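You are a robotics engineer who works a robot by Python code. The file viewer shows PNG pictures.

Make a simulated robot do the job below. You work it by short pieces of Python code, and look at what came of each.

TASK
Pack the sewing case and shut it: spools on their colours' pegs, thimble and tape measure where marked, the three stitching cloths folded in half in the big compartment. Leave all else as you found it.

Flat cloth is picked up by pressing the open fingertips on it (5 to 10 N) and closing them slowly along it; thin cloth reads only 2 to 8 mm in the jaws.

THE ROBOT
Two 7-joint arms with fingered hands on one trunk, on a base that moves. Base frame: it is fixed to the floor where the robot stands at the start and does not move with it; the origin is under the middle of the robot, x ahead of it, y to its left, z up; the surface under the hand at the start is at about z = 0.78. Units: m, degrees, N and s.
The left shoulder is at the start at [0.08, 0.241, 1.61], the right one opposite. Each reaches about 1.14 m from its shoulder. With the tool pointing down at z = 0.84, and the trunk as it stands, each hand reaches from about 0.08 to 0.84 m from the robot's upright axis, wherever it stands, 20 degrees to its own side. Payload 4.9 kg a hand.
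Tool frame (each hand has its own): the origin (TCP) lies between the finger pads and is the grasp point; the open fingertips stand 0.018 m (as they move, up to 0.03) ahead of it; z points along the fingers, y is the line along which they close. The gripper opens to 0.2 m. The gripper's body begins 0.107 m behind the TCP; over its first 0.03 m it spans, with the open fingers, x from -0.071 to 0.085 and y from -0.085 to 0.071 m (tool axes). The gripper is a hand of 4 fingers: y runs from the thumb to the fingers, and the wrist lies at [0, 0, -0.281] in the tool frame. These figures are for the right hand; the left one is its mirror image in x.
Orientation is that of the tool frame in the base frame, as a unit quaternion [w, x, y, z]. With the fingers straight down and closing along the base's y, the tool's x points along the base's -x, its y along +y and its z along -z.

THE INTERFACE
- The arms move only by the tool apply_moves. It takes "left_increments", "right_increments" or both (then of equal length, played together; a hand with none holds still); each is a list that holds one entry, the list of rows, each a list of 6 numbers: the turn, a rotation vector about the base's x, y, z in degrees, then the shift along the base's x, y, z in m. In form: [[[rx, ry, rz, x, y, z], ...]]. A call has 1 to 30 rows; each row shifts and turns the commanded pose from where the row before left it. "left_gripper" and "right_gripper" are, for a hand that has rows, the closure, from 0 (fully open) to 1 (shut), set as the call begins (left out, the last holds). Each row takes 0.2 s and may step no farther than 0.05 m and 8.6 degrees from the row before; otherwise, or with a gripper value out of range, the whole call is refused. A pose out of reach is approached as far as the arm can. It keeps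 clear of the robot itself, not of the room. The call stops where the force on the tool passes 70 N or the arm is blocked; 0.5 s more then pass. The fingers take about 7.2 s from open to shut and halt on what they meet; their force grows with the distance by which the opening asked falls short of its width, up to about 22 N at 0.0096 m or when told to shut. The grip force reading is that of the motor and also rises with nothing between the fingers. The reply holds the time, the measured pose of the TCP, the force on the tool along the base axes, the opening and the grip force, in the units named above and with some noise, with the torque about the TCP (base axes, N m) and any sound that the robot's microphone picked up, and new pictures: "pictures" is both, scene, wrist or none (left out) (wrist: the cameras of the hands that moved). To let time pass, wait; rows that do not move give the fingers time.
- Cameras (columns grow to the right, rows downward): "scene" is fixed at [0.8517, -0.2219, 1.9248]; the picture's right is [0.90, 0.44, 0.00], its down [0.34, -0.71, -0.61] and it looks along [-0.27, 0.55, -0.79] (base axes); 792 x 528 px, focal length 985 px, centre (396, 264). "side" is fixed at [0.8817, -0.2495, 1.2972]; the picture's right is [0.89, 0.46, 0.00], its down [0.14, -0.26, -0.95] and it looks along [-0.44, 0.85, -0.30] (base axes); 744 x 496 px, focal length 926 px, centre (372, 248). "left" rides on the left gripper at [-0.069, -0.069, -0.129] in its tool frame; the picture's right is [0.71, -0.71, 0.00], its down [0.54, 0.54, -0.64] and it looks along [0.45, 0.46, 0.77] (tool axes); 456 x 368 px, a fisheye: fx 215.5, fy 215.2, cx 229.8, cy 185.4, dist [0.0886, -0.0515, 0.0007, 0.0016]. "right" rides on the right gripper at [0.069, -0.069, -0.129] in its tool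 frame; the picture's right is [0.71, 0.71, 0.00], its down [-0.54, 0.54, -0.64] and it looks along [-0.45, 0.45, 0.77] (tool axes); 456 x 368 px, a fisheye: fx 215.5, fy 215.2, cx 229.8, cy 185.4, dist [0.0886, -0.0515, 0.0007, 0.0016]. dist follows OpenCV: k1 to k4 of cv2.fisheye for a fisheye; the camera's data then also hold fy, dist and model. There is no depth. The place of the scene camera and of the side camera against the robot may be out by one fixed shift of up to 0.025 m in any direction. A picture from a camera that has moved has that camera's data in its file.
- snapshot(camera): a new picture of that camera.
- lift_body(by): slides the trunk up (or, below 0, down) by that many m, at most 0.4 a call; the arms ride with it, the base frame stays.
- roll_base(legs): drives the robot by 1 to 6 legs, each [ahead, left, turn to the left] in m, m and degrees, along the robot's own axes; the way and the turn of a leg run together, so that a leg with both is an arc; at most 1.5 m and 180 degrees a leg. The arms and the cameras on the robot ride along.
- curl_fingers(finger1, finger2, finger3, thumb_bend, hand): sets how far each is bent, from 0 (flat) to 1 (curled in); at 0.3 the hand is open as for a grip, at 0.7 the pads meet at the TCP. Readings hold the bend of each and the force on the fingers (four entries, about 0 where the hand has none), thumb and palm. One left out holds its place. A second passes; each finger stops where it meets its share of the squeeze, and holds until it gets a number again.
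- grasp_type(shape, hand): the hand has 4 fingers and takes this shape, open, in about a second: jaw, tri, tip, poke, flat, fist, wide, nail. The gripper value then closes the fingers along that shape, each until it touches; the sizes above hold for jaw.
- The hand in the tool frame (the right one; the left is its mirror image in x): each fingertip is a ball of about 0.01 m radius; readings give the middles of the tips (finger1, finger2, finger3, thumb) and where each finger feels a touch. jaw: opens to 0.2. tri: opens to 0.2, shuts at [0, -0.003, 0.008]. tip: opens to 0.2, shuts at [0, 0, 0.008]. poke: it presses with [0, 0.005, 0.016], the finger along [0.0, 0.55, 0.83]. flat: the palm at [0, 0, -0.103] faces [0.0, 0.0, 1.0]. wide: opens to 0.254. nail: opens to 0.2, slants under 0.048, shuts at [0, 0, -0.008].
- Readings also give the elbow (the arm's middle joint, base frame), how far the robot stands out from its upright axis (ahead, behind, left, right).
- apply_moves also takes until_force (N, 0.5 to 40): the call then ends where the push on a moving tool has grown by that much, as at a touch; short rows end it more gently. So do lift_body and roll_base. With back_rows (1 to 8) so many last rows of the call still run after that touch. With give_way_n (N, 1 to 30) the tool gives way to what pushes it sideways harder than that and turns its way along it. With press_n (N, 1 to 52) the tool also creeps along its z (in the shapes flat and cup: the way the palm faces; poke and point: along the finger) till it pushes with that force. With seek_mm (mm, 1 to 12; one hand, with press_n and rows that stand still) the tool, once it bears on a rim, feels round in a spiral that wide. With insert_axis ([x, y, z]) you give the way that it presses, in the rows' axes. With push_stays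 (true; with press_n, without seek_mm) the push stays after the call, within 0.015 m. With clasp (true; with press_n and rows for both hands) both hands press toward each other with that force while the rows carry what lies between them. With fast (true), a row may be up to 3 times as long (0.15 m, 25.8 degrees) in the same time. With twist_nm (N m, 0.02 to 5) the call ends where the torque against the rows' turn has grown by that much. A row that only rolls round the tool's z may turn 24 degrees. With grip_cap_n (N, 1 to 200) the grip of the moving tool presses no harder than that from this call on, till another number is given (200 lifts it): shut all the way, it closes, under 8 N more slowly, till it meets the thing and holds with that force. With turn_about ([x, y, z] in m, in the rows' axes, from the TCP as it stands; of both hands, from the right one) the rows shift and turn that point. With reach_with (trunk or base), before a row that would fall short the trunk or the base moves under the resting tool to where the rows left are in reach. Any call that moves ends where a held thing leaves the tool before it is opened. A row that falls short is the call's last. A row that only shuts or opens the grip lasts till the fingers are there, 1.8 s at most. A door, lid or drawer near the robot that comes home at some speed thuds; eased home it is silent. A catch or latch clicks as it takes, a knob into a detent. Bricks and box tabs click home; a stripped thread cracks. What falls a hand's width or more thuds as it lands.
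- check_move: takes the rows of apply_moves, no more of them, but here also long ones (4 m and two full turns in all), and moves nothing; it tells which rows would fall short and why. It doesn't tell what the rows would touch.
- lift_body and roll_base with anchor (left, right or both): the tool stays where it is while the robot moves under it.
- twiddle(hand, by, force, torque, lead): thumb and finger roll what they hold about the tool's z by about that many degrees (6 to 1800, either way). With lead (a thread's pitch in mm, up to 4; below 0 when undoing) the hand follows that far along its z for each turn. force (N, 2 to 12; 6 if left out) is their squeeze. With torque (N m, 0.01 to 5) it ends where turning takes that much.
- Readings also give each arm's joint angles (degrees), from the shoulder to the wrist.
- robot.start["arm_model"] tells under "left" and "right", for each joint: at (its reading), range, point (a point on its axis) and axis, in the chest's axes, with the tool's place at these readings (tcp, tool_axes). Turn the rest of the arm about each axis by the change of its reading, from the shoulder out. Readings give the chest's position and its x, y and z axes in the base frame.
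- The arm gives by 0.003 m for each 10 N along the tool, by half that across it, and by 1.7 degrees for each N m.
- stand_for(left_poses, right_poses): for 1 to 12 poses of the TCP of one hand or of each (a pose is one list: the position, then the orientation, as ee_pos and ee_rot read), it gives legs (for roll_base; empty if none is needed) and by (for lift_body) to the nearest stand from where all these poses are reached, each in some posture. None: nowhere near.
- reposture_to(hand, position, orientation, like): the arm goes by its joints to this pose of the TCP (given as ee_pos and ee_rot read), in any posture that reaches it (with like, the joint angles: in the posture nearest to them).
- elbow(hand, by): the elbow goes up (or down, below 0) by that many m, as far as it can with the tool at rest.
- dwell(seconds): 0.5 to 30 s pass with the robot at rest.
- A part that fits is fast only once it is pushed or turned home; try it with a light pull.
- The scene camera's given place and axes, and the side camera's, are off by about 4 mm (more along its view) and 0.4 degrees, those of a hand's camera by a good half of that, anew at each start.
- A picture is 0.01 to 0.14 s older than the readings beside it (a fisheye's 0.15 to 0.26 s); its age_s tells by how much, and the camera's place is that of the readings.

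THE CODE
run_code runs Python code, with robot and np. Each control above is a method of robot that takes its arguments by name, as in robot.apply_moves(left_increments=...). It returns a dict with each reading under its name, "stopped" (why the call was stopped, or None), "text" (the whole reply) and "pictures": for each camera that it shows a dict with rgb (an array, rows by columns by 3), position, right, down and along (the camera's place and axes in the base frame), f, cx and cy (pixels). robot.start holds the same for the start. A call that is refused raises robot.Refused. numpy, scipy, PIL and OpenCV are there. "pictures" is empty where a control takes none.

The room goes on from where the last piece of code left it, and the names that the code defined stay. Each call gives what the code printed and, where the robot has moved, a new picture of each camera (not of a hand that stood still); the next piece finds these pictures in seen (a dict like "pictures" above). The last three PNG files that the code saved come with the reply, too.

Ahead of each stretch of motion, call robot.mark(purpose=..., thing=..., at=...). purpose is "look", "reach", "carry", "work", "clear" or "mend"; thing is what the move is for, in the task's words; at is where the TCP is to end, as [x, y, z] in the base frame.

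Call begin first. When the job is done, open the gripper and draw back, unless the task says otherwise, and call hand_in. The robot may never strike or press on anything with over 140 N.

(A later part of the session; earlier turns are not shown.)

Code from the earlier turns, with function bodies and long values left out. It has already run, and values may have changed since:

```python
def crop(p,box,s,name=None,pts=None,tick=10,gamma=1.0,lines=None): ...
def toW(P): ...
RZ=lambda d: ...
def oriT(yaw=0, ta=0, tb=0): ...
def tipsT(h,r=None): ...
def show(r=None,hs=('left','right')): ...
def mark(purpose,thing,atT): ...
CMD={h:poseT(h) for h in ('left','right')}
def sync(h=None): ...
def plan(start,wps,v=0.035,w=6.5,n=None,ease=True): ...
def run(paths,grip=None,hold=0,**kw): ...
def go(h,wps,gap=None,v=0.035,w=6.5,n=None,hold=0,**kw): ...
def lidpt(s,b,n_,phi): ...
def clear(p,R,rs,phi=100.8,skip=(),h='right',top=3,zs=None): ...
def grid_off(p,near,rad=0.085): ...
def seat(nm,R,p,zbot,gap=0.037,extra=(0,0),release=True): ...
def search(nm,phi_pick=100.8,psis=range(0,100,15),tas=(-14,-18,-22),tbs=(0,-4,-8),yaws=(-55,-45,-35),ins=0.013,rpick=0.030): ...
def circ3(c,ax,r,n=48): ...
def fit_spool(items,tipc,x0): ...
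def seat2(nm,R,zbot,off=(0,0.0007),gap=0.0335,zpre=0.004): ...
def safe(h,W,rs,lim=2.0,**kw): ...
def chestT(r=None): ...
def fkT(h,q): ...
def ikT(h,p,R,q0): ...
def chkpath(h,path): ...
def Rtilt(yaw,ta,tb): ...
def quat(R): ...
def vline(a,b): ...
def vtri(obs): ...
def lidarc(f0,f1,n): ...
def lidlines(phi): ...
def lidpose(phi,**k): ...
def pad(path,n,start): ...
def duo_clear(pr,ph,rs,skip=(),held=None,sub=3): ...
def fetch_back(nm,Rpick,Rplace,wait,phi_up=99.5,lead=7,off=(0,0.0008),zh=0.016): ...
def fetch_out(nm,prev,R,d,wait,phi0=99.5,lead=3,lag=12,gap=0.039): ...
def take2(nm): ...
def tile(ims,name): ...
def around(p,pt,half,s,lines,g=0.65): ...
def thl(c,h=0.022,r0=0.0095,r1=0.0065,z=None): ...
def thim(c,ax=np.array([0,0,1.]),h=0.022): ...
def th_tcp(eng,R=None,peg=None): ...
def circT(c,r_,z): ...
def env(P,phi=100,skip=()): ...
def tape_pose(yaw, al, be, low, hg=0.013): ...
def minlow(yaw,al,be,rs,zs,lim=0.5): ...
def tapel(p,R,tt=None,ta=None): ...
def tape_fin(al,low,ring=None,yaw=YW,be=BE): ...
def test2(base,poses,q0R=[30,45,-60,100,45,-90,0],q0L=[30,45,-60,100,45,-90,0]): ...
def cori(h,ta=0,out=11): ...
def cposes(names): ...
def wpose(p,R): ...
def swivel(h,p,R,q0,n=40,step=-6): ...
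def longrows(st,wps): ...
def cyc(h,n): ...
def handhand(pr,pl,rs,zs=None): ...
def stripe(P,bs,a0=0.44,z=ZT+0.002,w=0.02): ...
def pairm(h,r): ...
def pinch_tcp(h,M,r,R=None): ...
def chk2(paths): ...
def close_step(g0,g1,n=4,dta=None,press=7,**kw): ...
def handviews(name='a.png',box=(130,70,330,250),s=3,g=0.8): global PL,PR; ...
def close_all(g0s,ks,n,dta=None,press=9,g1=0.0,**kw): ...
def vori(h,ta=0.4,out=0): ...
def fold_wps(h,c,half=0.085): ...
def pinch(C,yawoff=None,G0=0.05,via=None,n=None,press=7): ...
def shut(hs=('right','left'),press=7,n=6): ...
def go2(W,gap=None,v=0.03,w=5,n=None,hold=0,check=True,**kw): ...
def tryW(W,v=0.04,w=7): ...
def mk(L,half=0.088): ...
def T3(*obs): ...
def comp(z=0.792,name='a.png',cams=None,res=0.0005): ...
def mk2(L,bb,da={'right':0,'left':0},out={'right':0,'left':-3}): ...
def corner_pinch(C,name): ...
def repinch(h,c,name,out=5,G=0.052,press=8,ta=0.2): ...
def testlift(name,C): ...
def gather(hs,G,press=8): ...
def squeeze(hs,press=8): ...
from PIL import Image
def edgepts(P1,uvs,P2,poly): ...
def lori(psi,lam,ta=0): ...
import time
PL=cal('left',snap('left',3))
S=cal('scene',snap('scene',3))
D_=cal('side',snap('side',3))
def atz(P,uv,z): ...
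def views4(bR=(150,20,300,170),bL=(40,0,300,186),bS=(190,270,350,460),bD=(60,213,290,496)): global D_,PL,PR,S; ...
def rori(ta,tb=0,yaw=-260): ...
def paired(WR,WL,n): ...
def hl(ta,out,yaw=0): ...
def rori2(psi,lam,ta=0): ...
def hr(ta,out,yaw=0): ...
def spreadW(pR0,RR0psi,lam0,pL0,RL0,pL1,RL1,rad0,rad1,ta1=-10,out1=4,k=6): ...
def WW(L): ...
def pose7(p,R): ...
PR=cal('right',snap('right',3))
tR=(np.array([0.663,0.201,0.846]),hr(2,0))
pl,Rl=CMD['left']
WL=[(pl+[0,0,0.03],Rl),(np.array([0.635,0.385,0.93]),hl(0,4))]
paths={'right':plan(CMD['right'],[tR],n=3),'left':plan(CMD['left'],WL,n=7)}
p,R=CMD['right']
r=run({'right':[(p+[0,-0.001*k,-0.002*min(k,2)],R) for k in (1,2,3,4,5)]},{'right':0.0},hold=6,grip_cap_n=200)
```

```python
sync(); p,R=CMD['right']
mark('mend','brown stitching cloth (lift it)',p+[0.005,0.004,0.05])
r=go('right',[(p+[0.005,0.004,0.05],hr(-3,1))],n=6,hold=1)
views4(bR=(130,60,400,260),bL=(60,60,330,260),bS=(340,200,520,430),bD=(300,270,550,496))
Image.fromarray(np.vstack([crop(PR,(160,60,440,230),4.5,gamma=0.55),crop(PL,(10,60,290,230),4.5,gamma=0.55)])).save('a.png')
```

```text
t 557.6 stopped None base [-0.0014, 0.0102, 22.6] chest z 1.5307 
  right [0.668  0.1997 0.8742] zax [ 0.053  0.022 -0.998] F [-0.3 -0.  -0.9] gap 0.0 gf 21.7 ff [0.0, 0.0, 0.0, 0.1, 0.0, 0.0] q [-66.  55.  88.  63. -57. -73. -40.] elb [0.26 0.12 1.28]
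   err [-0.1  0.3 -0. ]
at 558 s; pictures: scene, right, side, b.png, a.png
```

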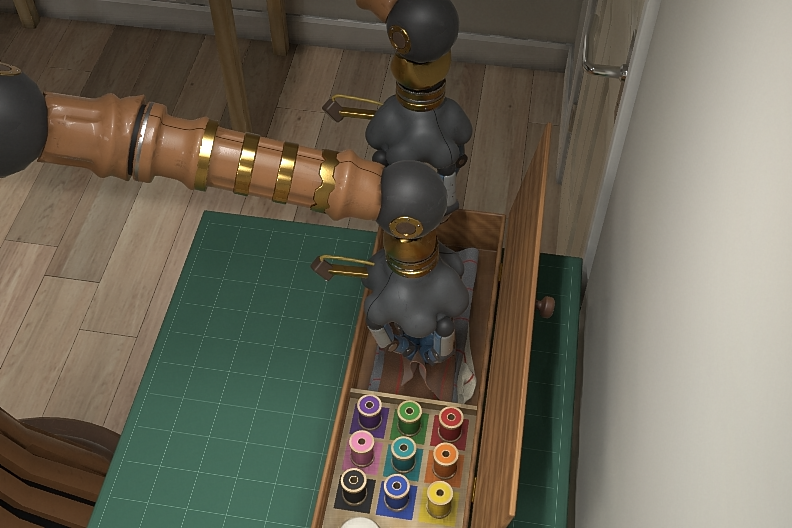

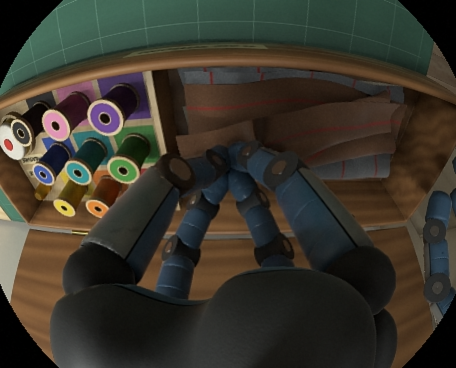

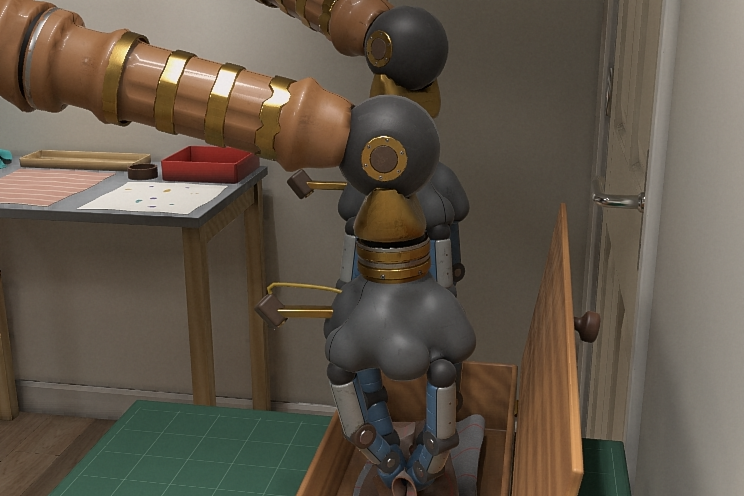

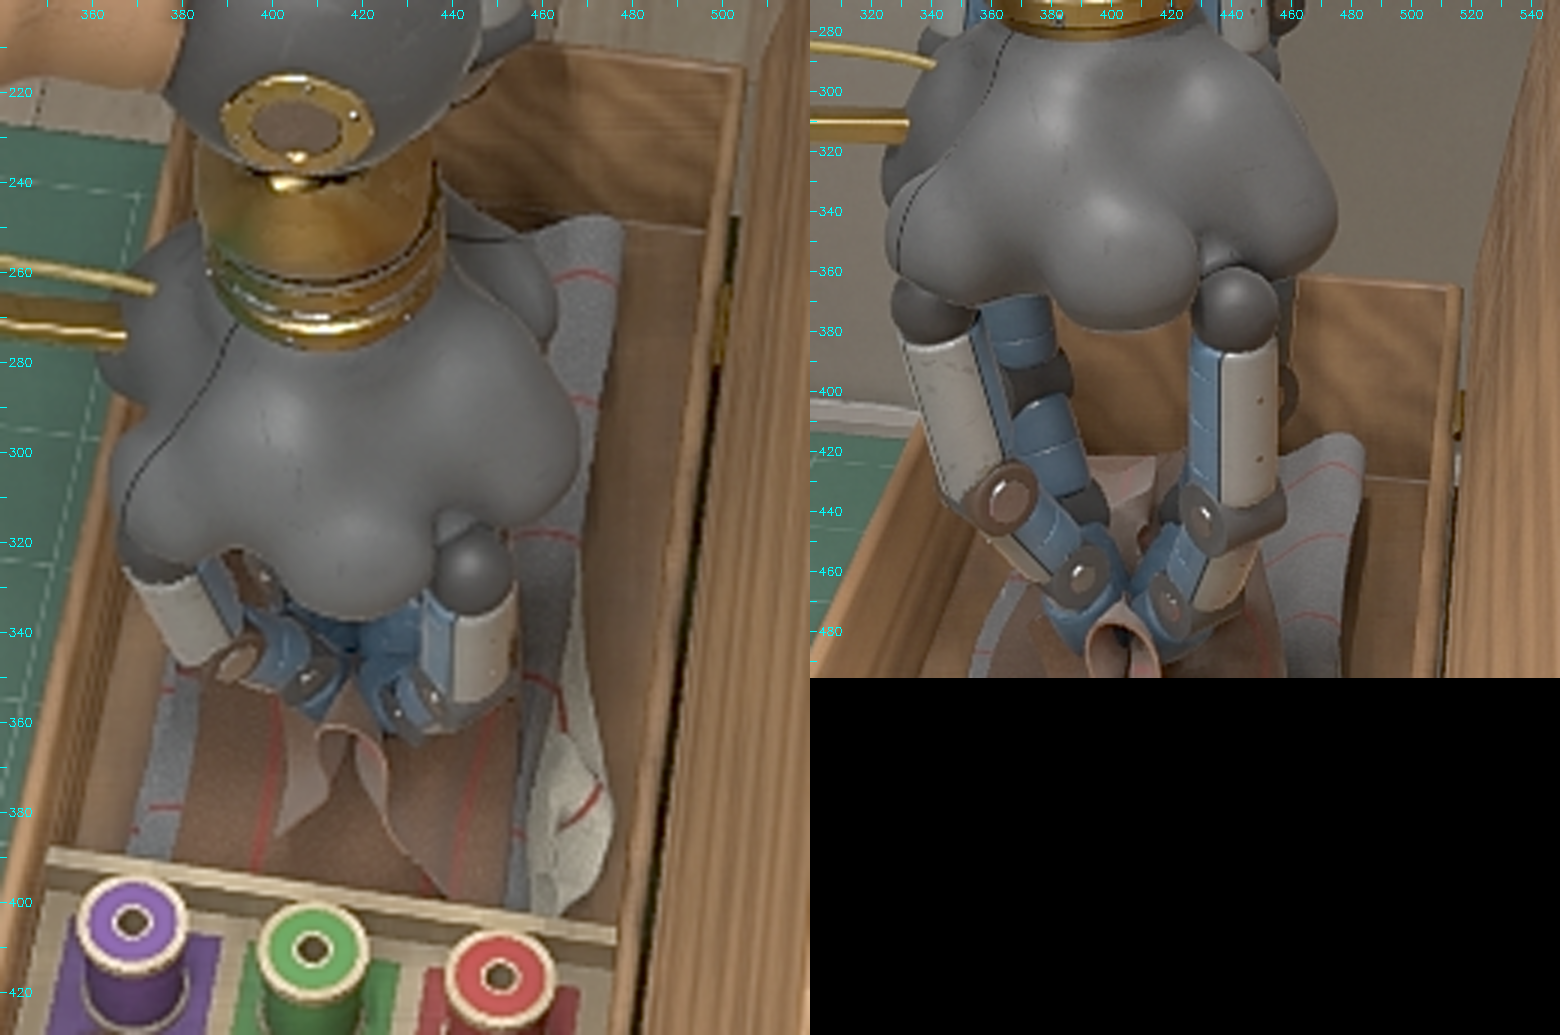

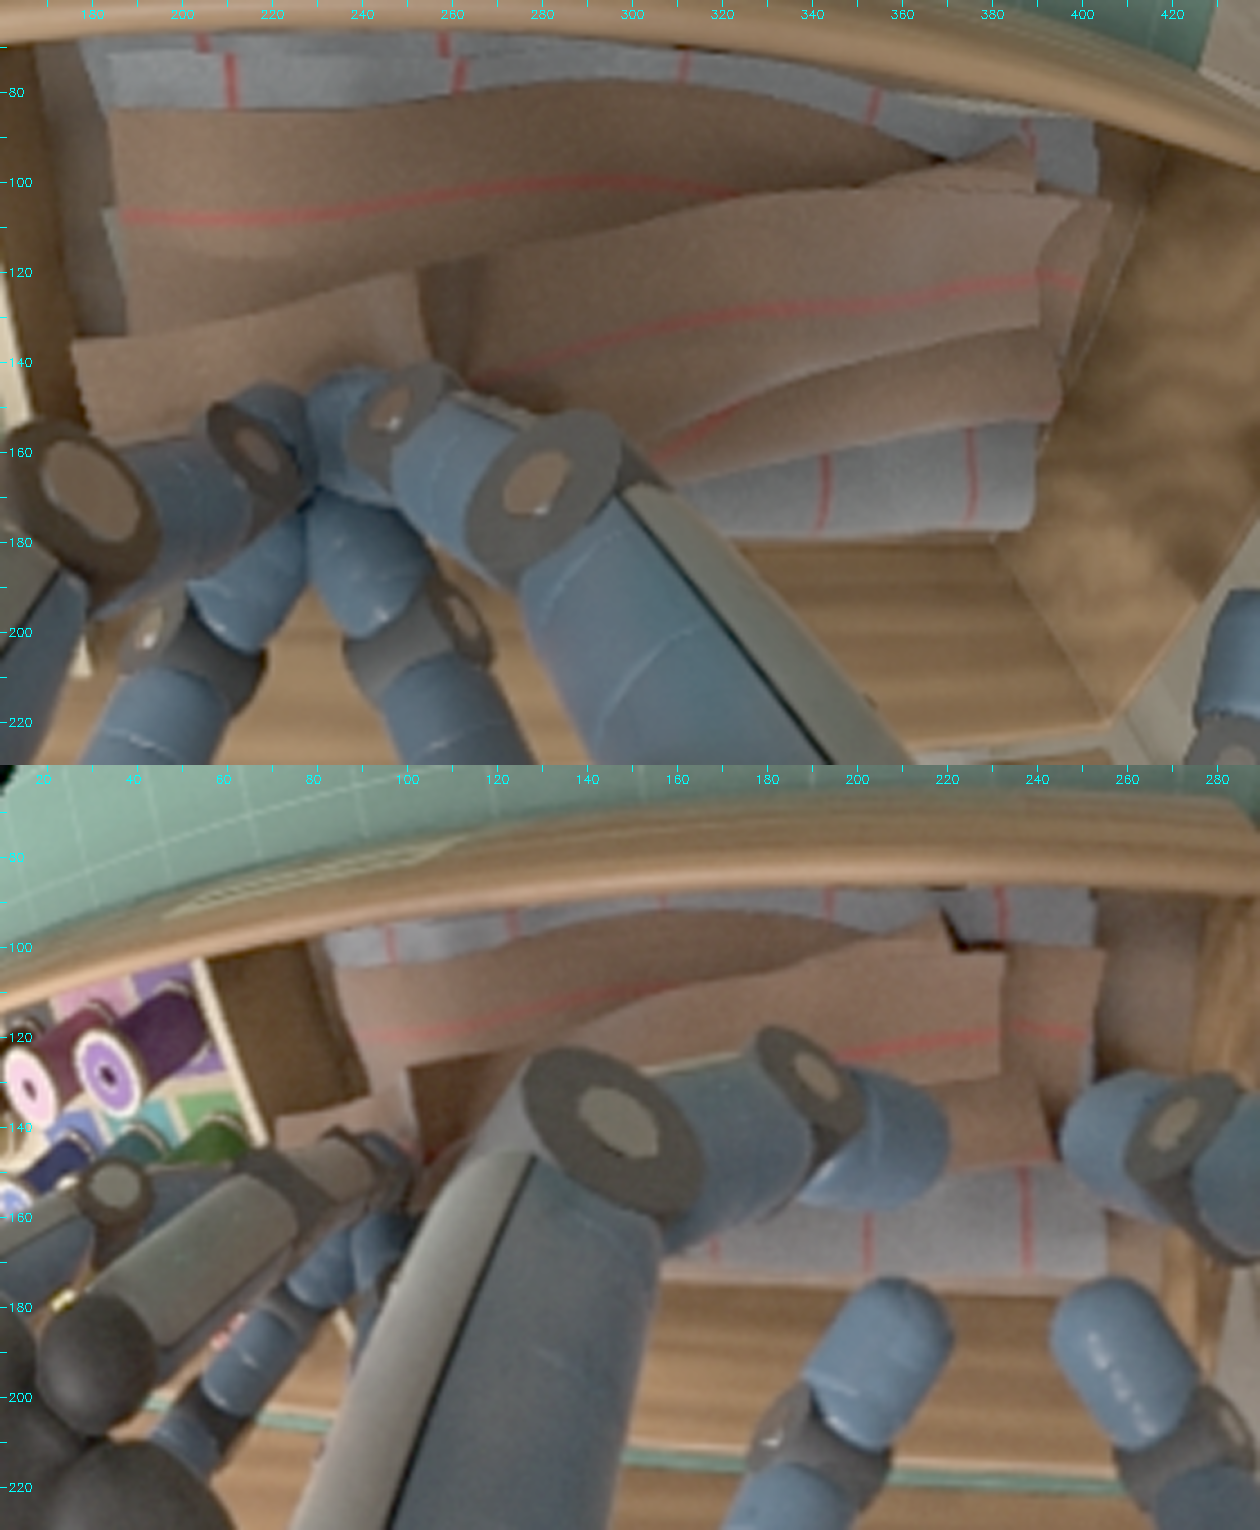

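```python
sync()
apex=np.array([0.55,0.15,1.165]); RRa=oriT(-45-110,-6,4)
RL=lori(45,58); ax=RL.apply([0,0,1]); pin=apex+[0.004,0.06,-0.175]; pre=pin-0.135*ax
WR=[(np.array([0.66,0.215,0.99]),hr(-8,0)),(np.array([0.645,0.21,1.11]),oriT(-65,-12,0)),(np.array([0.60,0.18,1.165]),oriT(-110,-10,2)),(apex,RRa)]
WL=[(np.array([0.60,0.42,0.98]),lori(8,12)),(np.array([0.55,0.41,1.03]),lori(20,28)),(np.array([0.50,0.36,1.05]),lori(34,45)),(pre,RL)]
paths=paired(WR,WL,30)
ck=chk2(paths); print(np.round(pre,3),handhand(paths['right'],paths['left'],[0.03]*4),ck)
if ck.startswith('every'):
    mark('mend','brown stitching cloth (hang it to take its corners)',apex)
    r=run(paths,{'left':0.06}); show(r)
    time.sleep(2.8)
    views4(bR=(140,10,320,190),bL=(40,0,320,200),bS=(230,130,400,380),bD=(130,100,380,470))
```

```text
[0.473 0.291 1.062] 68.0 every row is in reach
t 564.2 stopped None base [-0.0014, 0.0102, 22.6] chest z 1.5316 
  left [0.4732 0.293  1.0619] zax [ 0.593 -0.6   -0.537] F [-2.3 -1.7  0.4] gap 0.0594 gf 0.1 ff [0.0, 0.1, 0.0, 0.0, 0.1, 0.0] q [ 107.   62. -128.  128.   74.  -29.   10.] elb [-0.06  0.63  1.3 ]
  right [0.55   0.1506 1.166 ] zax [ 0.097 -0.075 -0.992] F [ 0.6 -1.2  0.1] gap 0.0 gf 21.8 ff [0.0, 0.1, 0.0, 0.0, 0.0, 0.0] q [-89.  75.  89. 108. -79. -89.  53.] elb [0.11 0.21 1.42]
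at 567 s; pictures: scene, right, left, side, a.png, b.png
```

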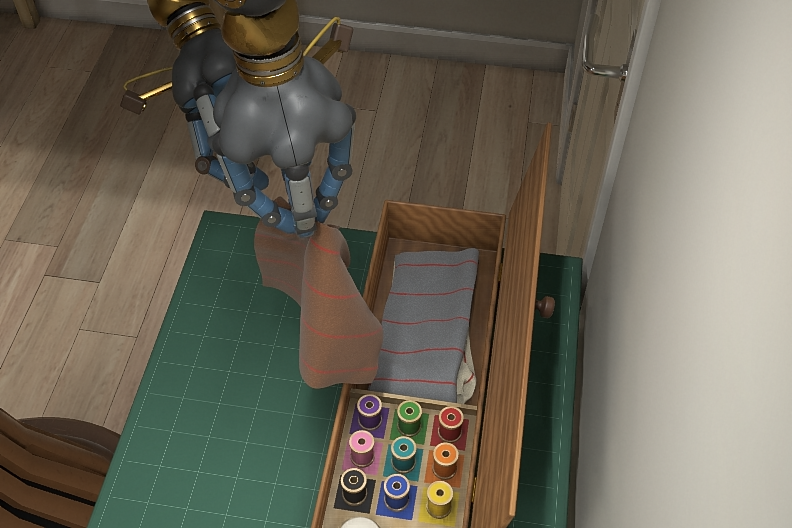

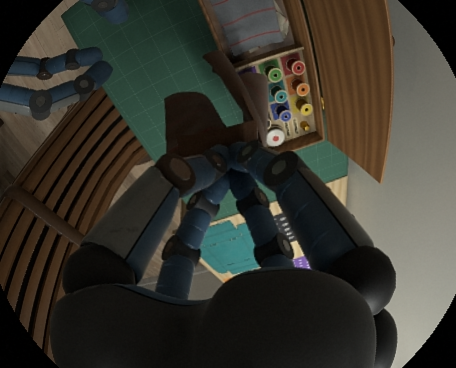

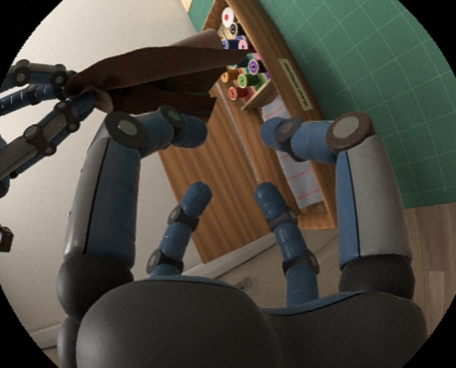

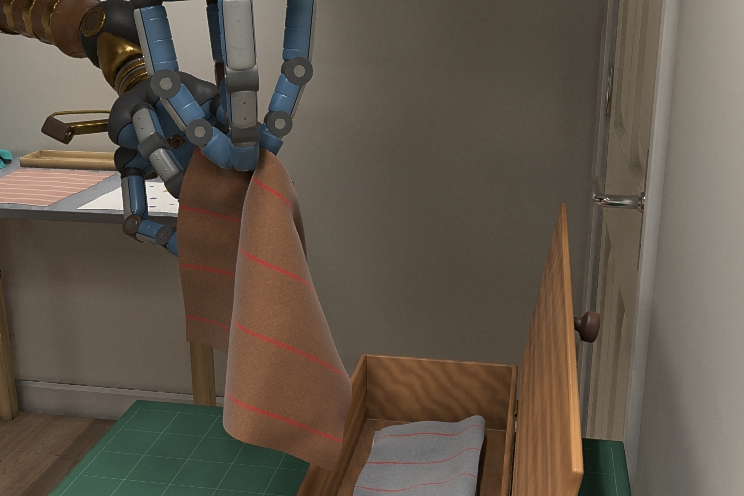

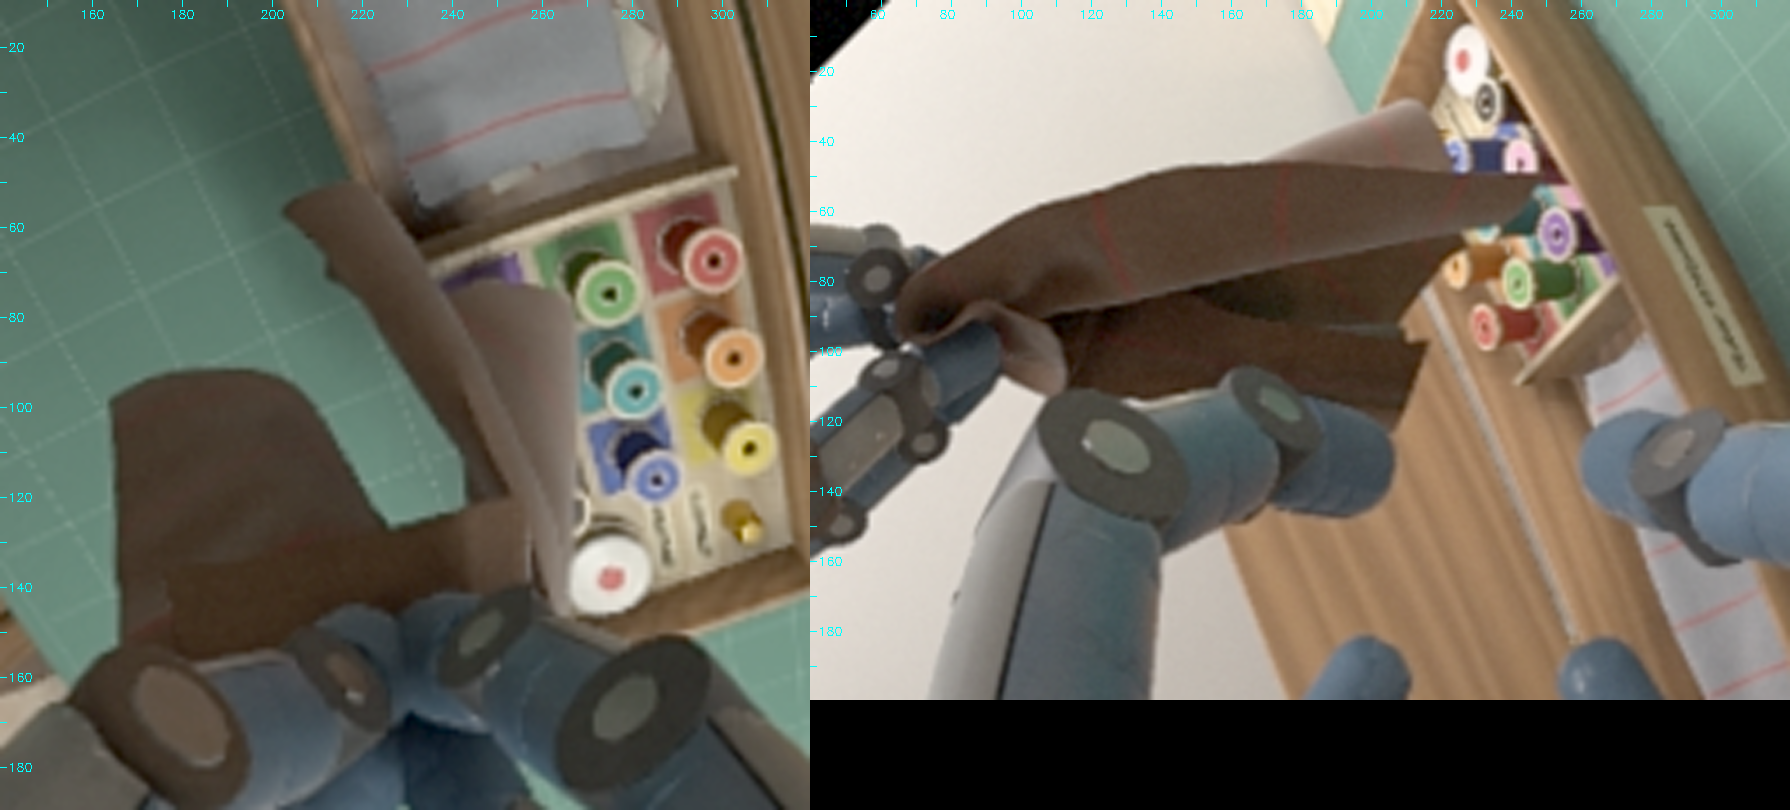

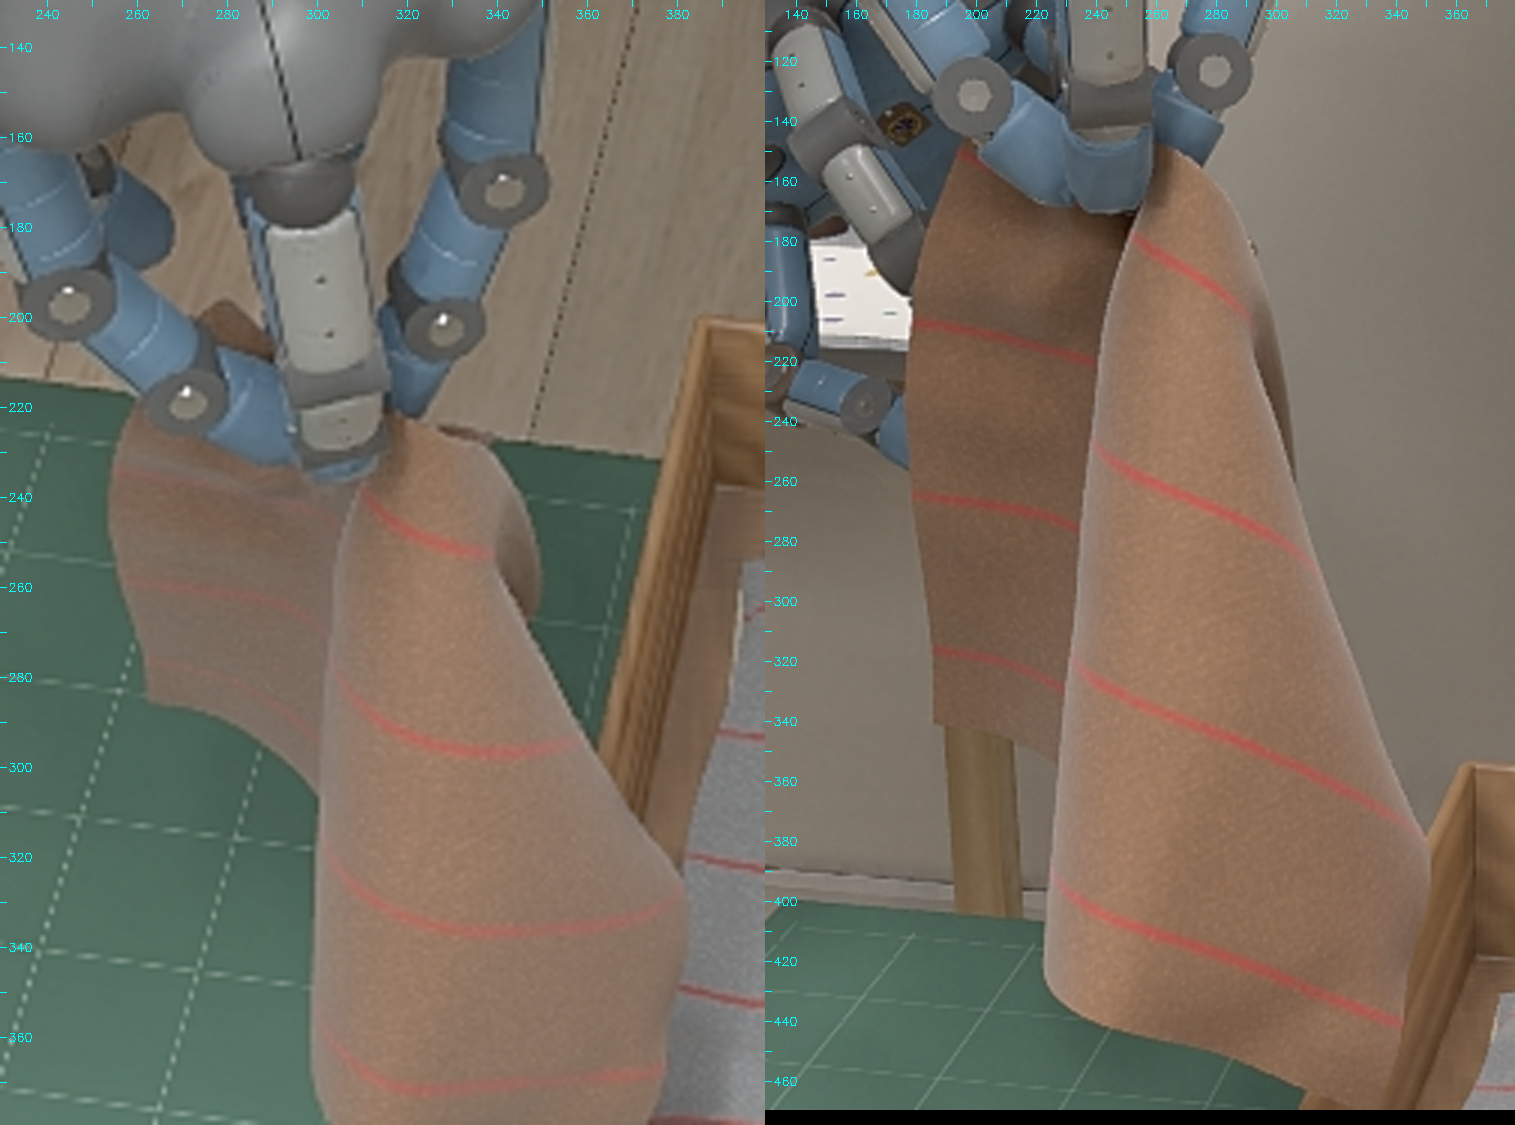

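```python
print('far right'); T3((S,(262,285.5)),(D_,(186,340.5)),(PR,(164,98)),(PL,(248,50)))
print('its edge'); edgepts(S,[(270,286),(280,290),(290,296),(299,306)],D_,[(186,340.5),(195,342),(205,345),(215,348),(227,354)])
print('near left'); T3((PR,(202.5,56)),(PL,(216,98)))
print('kink'); T3((PR,(212,70)),(PL,(209,97)))
print('next'); T3((PR,(219,50)),(PL,(207,122)))
Image.fromarray(np.hstack([crop(PR,(190,35,280,150),8,gamma=0.5),np.pad(crop(PL,(140,50,250,140),8,gamma=0.45),((0,200),(0,0),(0,0)))])).save('a.png')
```

```text
far right
[0.4823 0.1779 0.9856] [[-0.  -0.6]
 [-1.4  0.3]
 [ 0.7 -0. ]
 [ 0.2  0.5]]
its edge
(270, 286) [0.4917 0.1784 0.9848] 0.0
(280, 290) [0.5044 0.1757 0.9833] 0.0
(290, 296) [0.5177 0.17   0.982 ] 0.0
(299, 306) [0.531  0.1525 0.9885] 4.541444300530691
near left
[0.5529 0.2038 1.0044] [[0.2 7.7]
 [2.8 7.5]]
kink
[0.5598 0.1895 1.0086] [[0.1 2.3]
 [1.  2.1]]
next
[0.5779 0.2132 1.0162] [[0.1 0.7]
 [0.3 0.6]]
at 567 s; pictures: a.png
```

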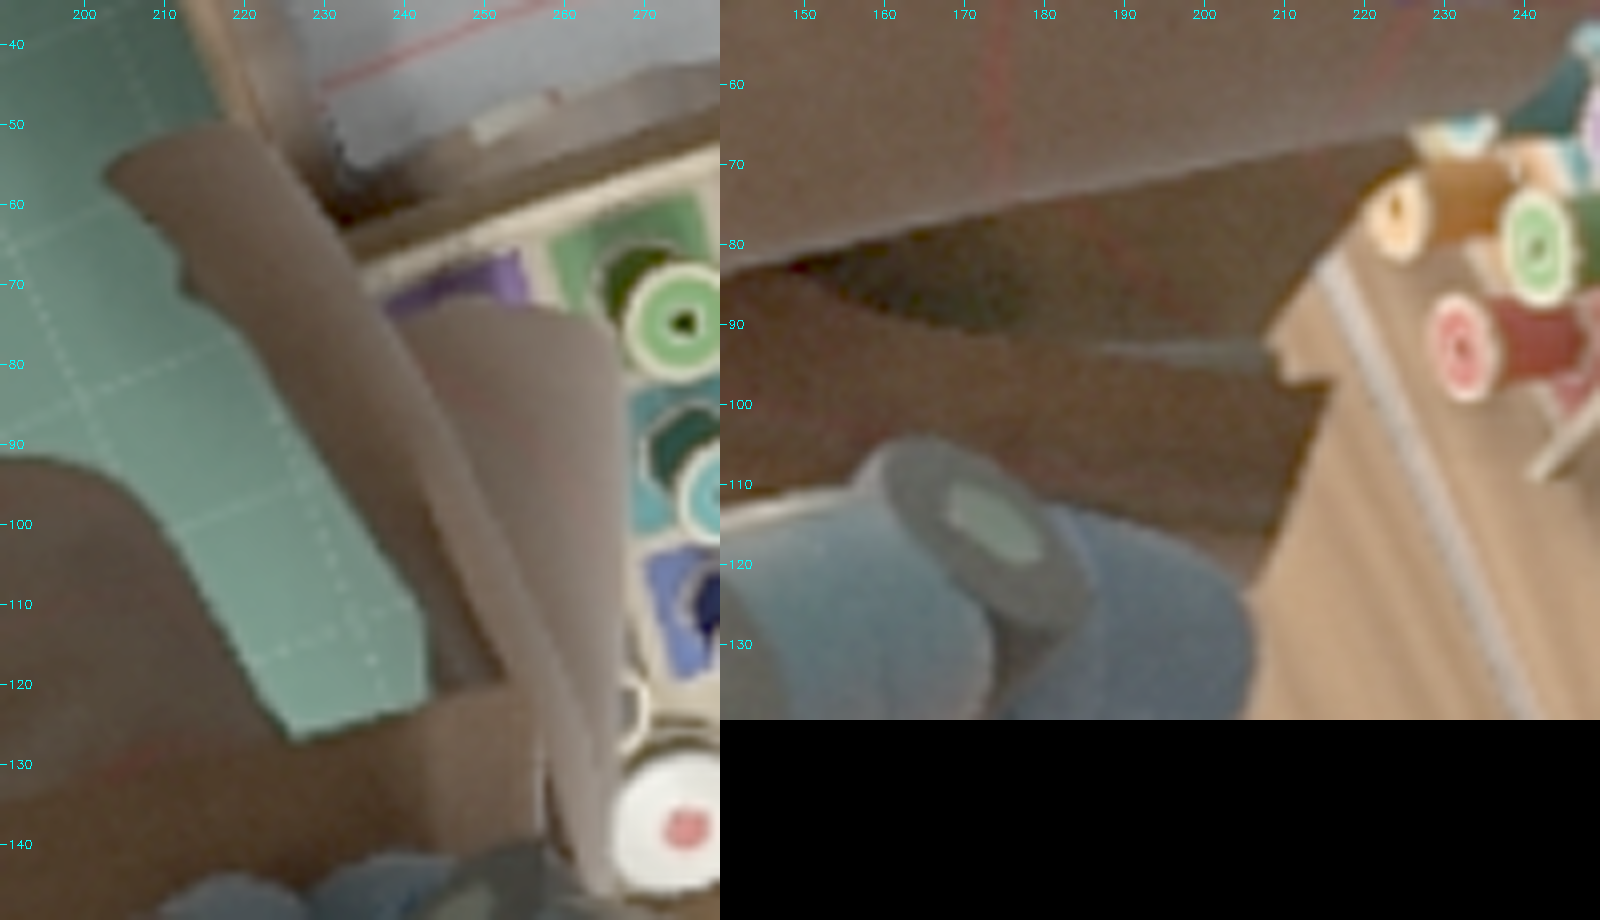

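```python
print('stripe'); edgepts(S,[(263,276.5),(272,277.5),(282,281),(292,288)],D_,[(186,316),(195,317),(205,320),(215,324),(229,332)])
T3((S,(257,258)),(D_,(179,264.5))); T3((S,(254.5,234)),(D_,(179.5,207)))
sync()
for psi in (76,68,60):
    RL=lori(psi,62); ax=RL.apply([0,0,1]); pin=np.array([0.507,0.176,1.007])-0.008*ax
    W={'left':[(pin-0.10*ax+[0,0.02,0.005],lori((psi+50)/2+6,61)),(pin-0.06*ax,RL),(pin,RL)]}
    paths={'left':plan(CMD['left'],W['left'],n=14)}
    print(psi,handhand([CMD['right']]*14,paths['left'],[0.04]*4),chk2(paths)[:200])
```

```text
stripe
(263, 276.5) [0.4876 0.1725 1.0105] 0.0
(272, 277.5) [0.4978 0.174  1.0088] 0.0
(282, 281) [0.5096 0.1731 1.0057] 0.0
(292, 288) [0.5227 0.1671 1.003 ] 0.0
[0.4889 0.1618 1.0593] [[-0.  0.]
 [ 0. -0.]]
[0.4939 0.157  1.1086] [[ 0.7 -0.1]
 [-1.   0.1]]
76 63.5 left hand would fall short: row 6, 7, 8, 10 (row 6: joint 1, 3 at its end (1 is at the shoulder); short by 0.011 m and 3.0 degrees; no clear posture reaches the last pose from here; it does with the b
68 66.7 left hand would fall short: row 6, 7 (row 6: joint 1, 3 at its end (1 is at the shoulder); short by 0.008 m and 3.0 degrees; the last pose is in reach with the trunk moved by -0.05 m; with reach_with 
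60 66.5 every row is in reach
at 567 s; pictures: scene, side
```

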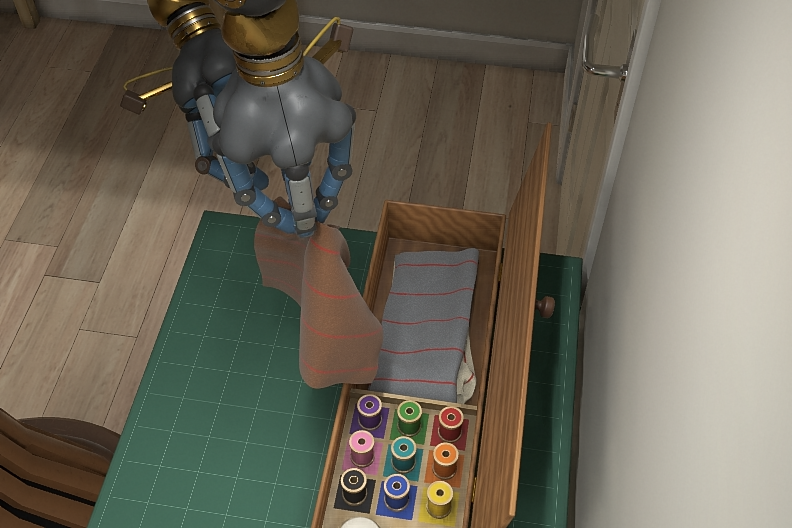

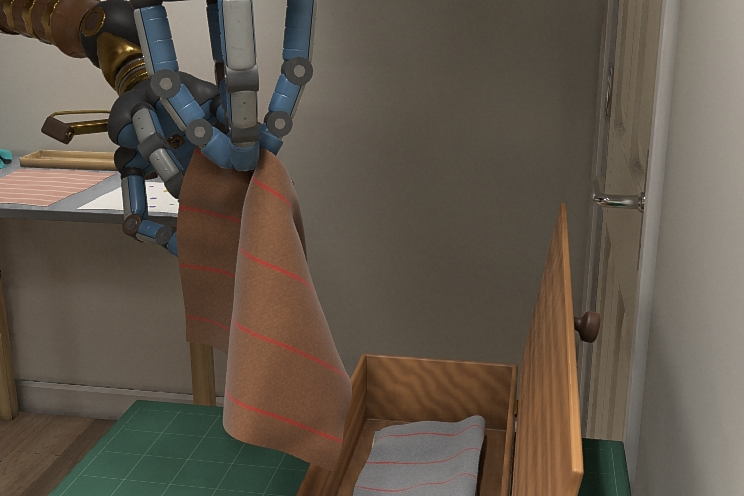

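```python
sync()
pR0,RR0=CMD['right']; apex=np.array([0.58,0.135,1.18]); RRa=RZ(-34)*RR0
rel=lambda X: apex+RZ(-34).apply(np.array(X)-pR0)
RL=lori(53,62); ax=RL.apply([0,0,1]); pin=rel([0.511,0.173,1.006])-0.008*ax; pre=pin-0.08*ax
paths={'right':plan(CMD['right'],[(apex,RRa)],n=9),'left':plan(CMD['left'],[(pre,RL)],n=9)}
ck=chk2(paths); print(np.round(pin,3),ck,handhand(paths['right'],paths['left'],[0.04]*4))
if ck.startswith('every'):
    mark('mend','brown stitching cloth (free corner)',pre)
    r=run(paths,hold=2); show(r)
    time.sleep(2.5)
    views4(bR=(140,10,320,190),bL=(40,0,320,200),bS=(250,130,420,380),bD=(170,100,420,470))
    P=rel([[0.4823,0.1779,0.9856],[0.4876,0.1725,1.0105],[0.5096,0.1731,1.0057],[0.4889,0.1618,1.0593],[0.5177,0.17,0.982]])
    Image.fromarray(np.hstack([crop(PL,(150,60,300,170),6,pts=toW(P),gamma=0.5),crop(PR,(150,60,260,170),6,pts=toW(P),gamma=0.5)])).save('c.png')
```

```text
[0.555 0.18  1.024] every row is in reach 76.1
t 569.0 stopped None base [-0.0014, 0.0102, 22.6] chest z 1.5305 
  left [0.4981 0.2229 1.0616] zax [ 0.704 -0.529 -0.473] F [-4.2 -2.   2.4] gap 0.0594 gf 0.2 ff [0.0, 0.1, 0.1, 0.0, 0.0, 0.0] q [ 107.   53. -135.  132.   38.  -27.   41.] elb [-0.05  0.59  1.24]
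  right [0.5799 0.1351 1.1797] zax [ 0.043 -0.118 -0.992] F [-0.1 -1.6 -1.8] gap 0.0 gf 22.1 ff [0.0, 0.0, 0.0, 0.0, 0.0, 0.0] q [-83.  75.  86. 102. -82. -93.  86.] elb [0.15 0.21 1.42]
at 571 s; pictures: scene, right, left, side, a.png, b.png, c.png
```

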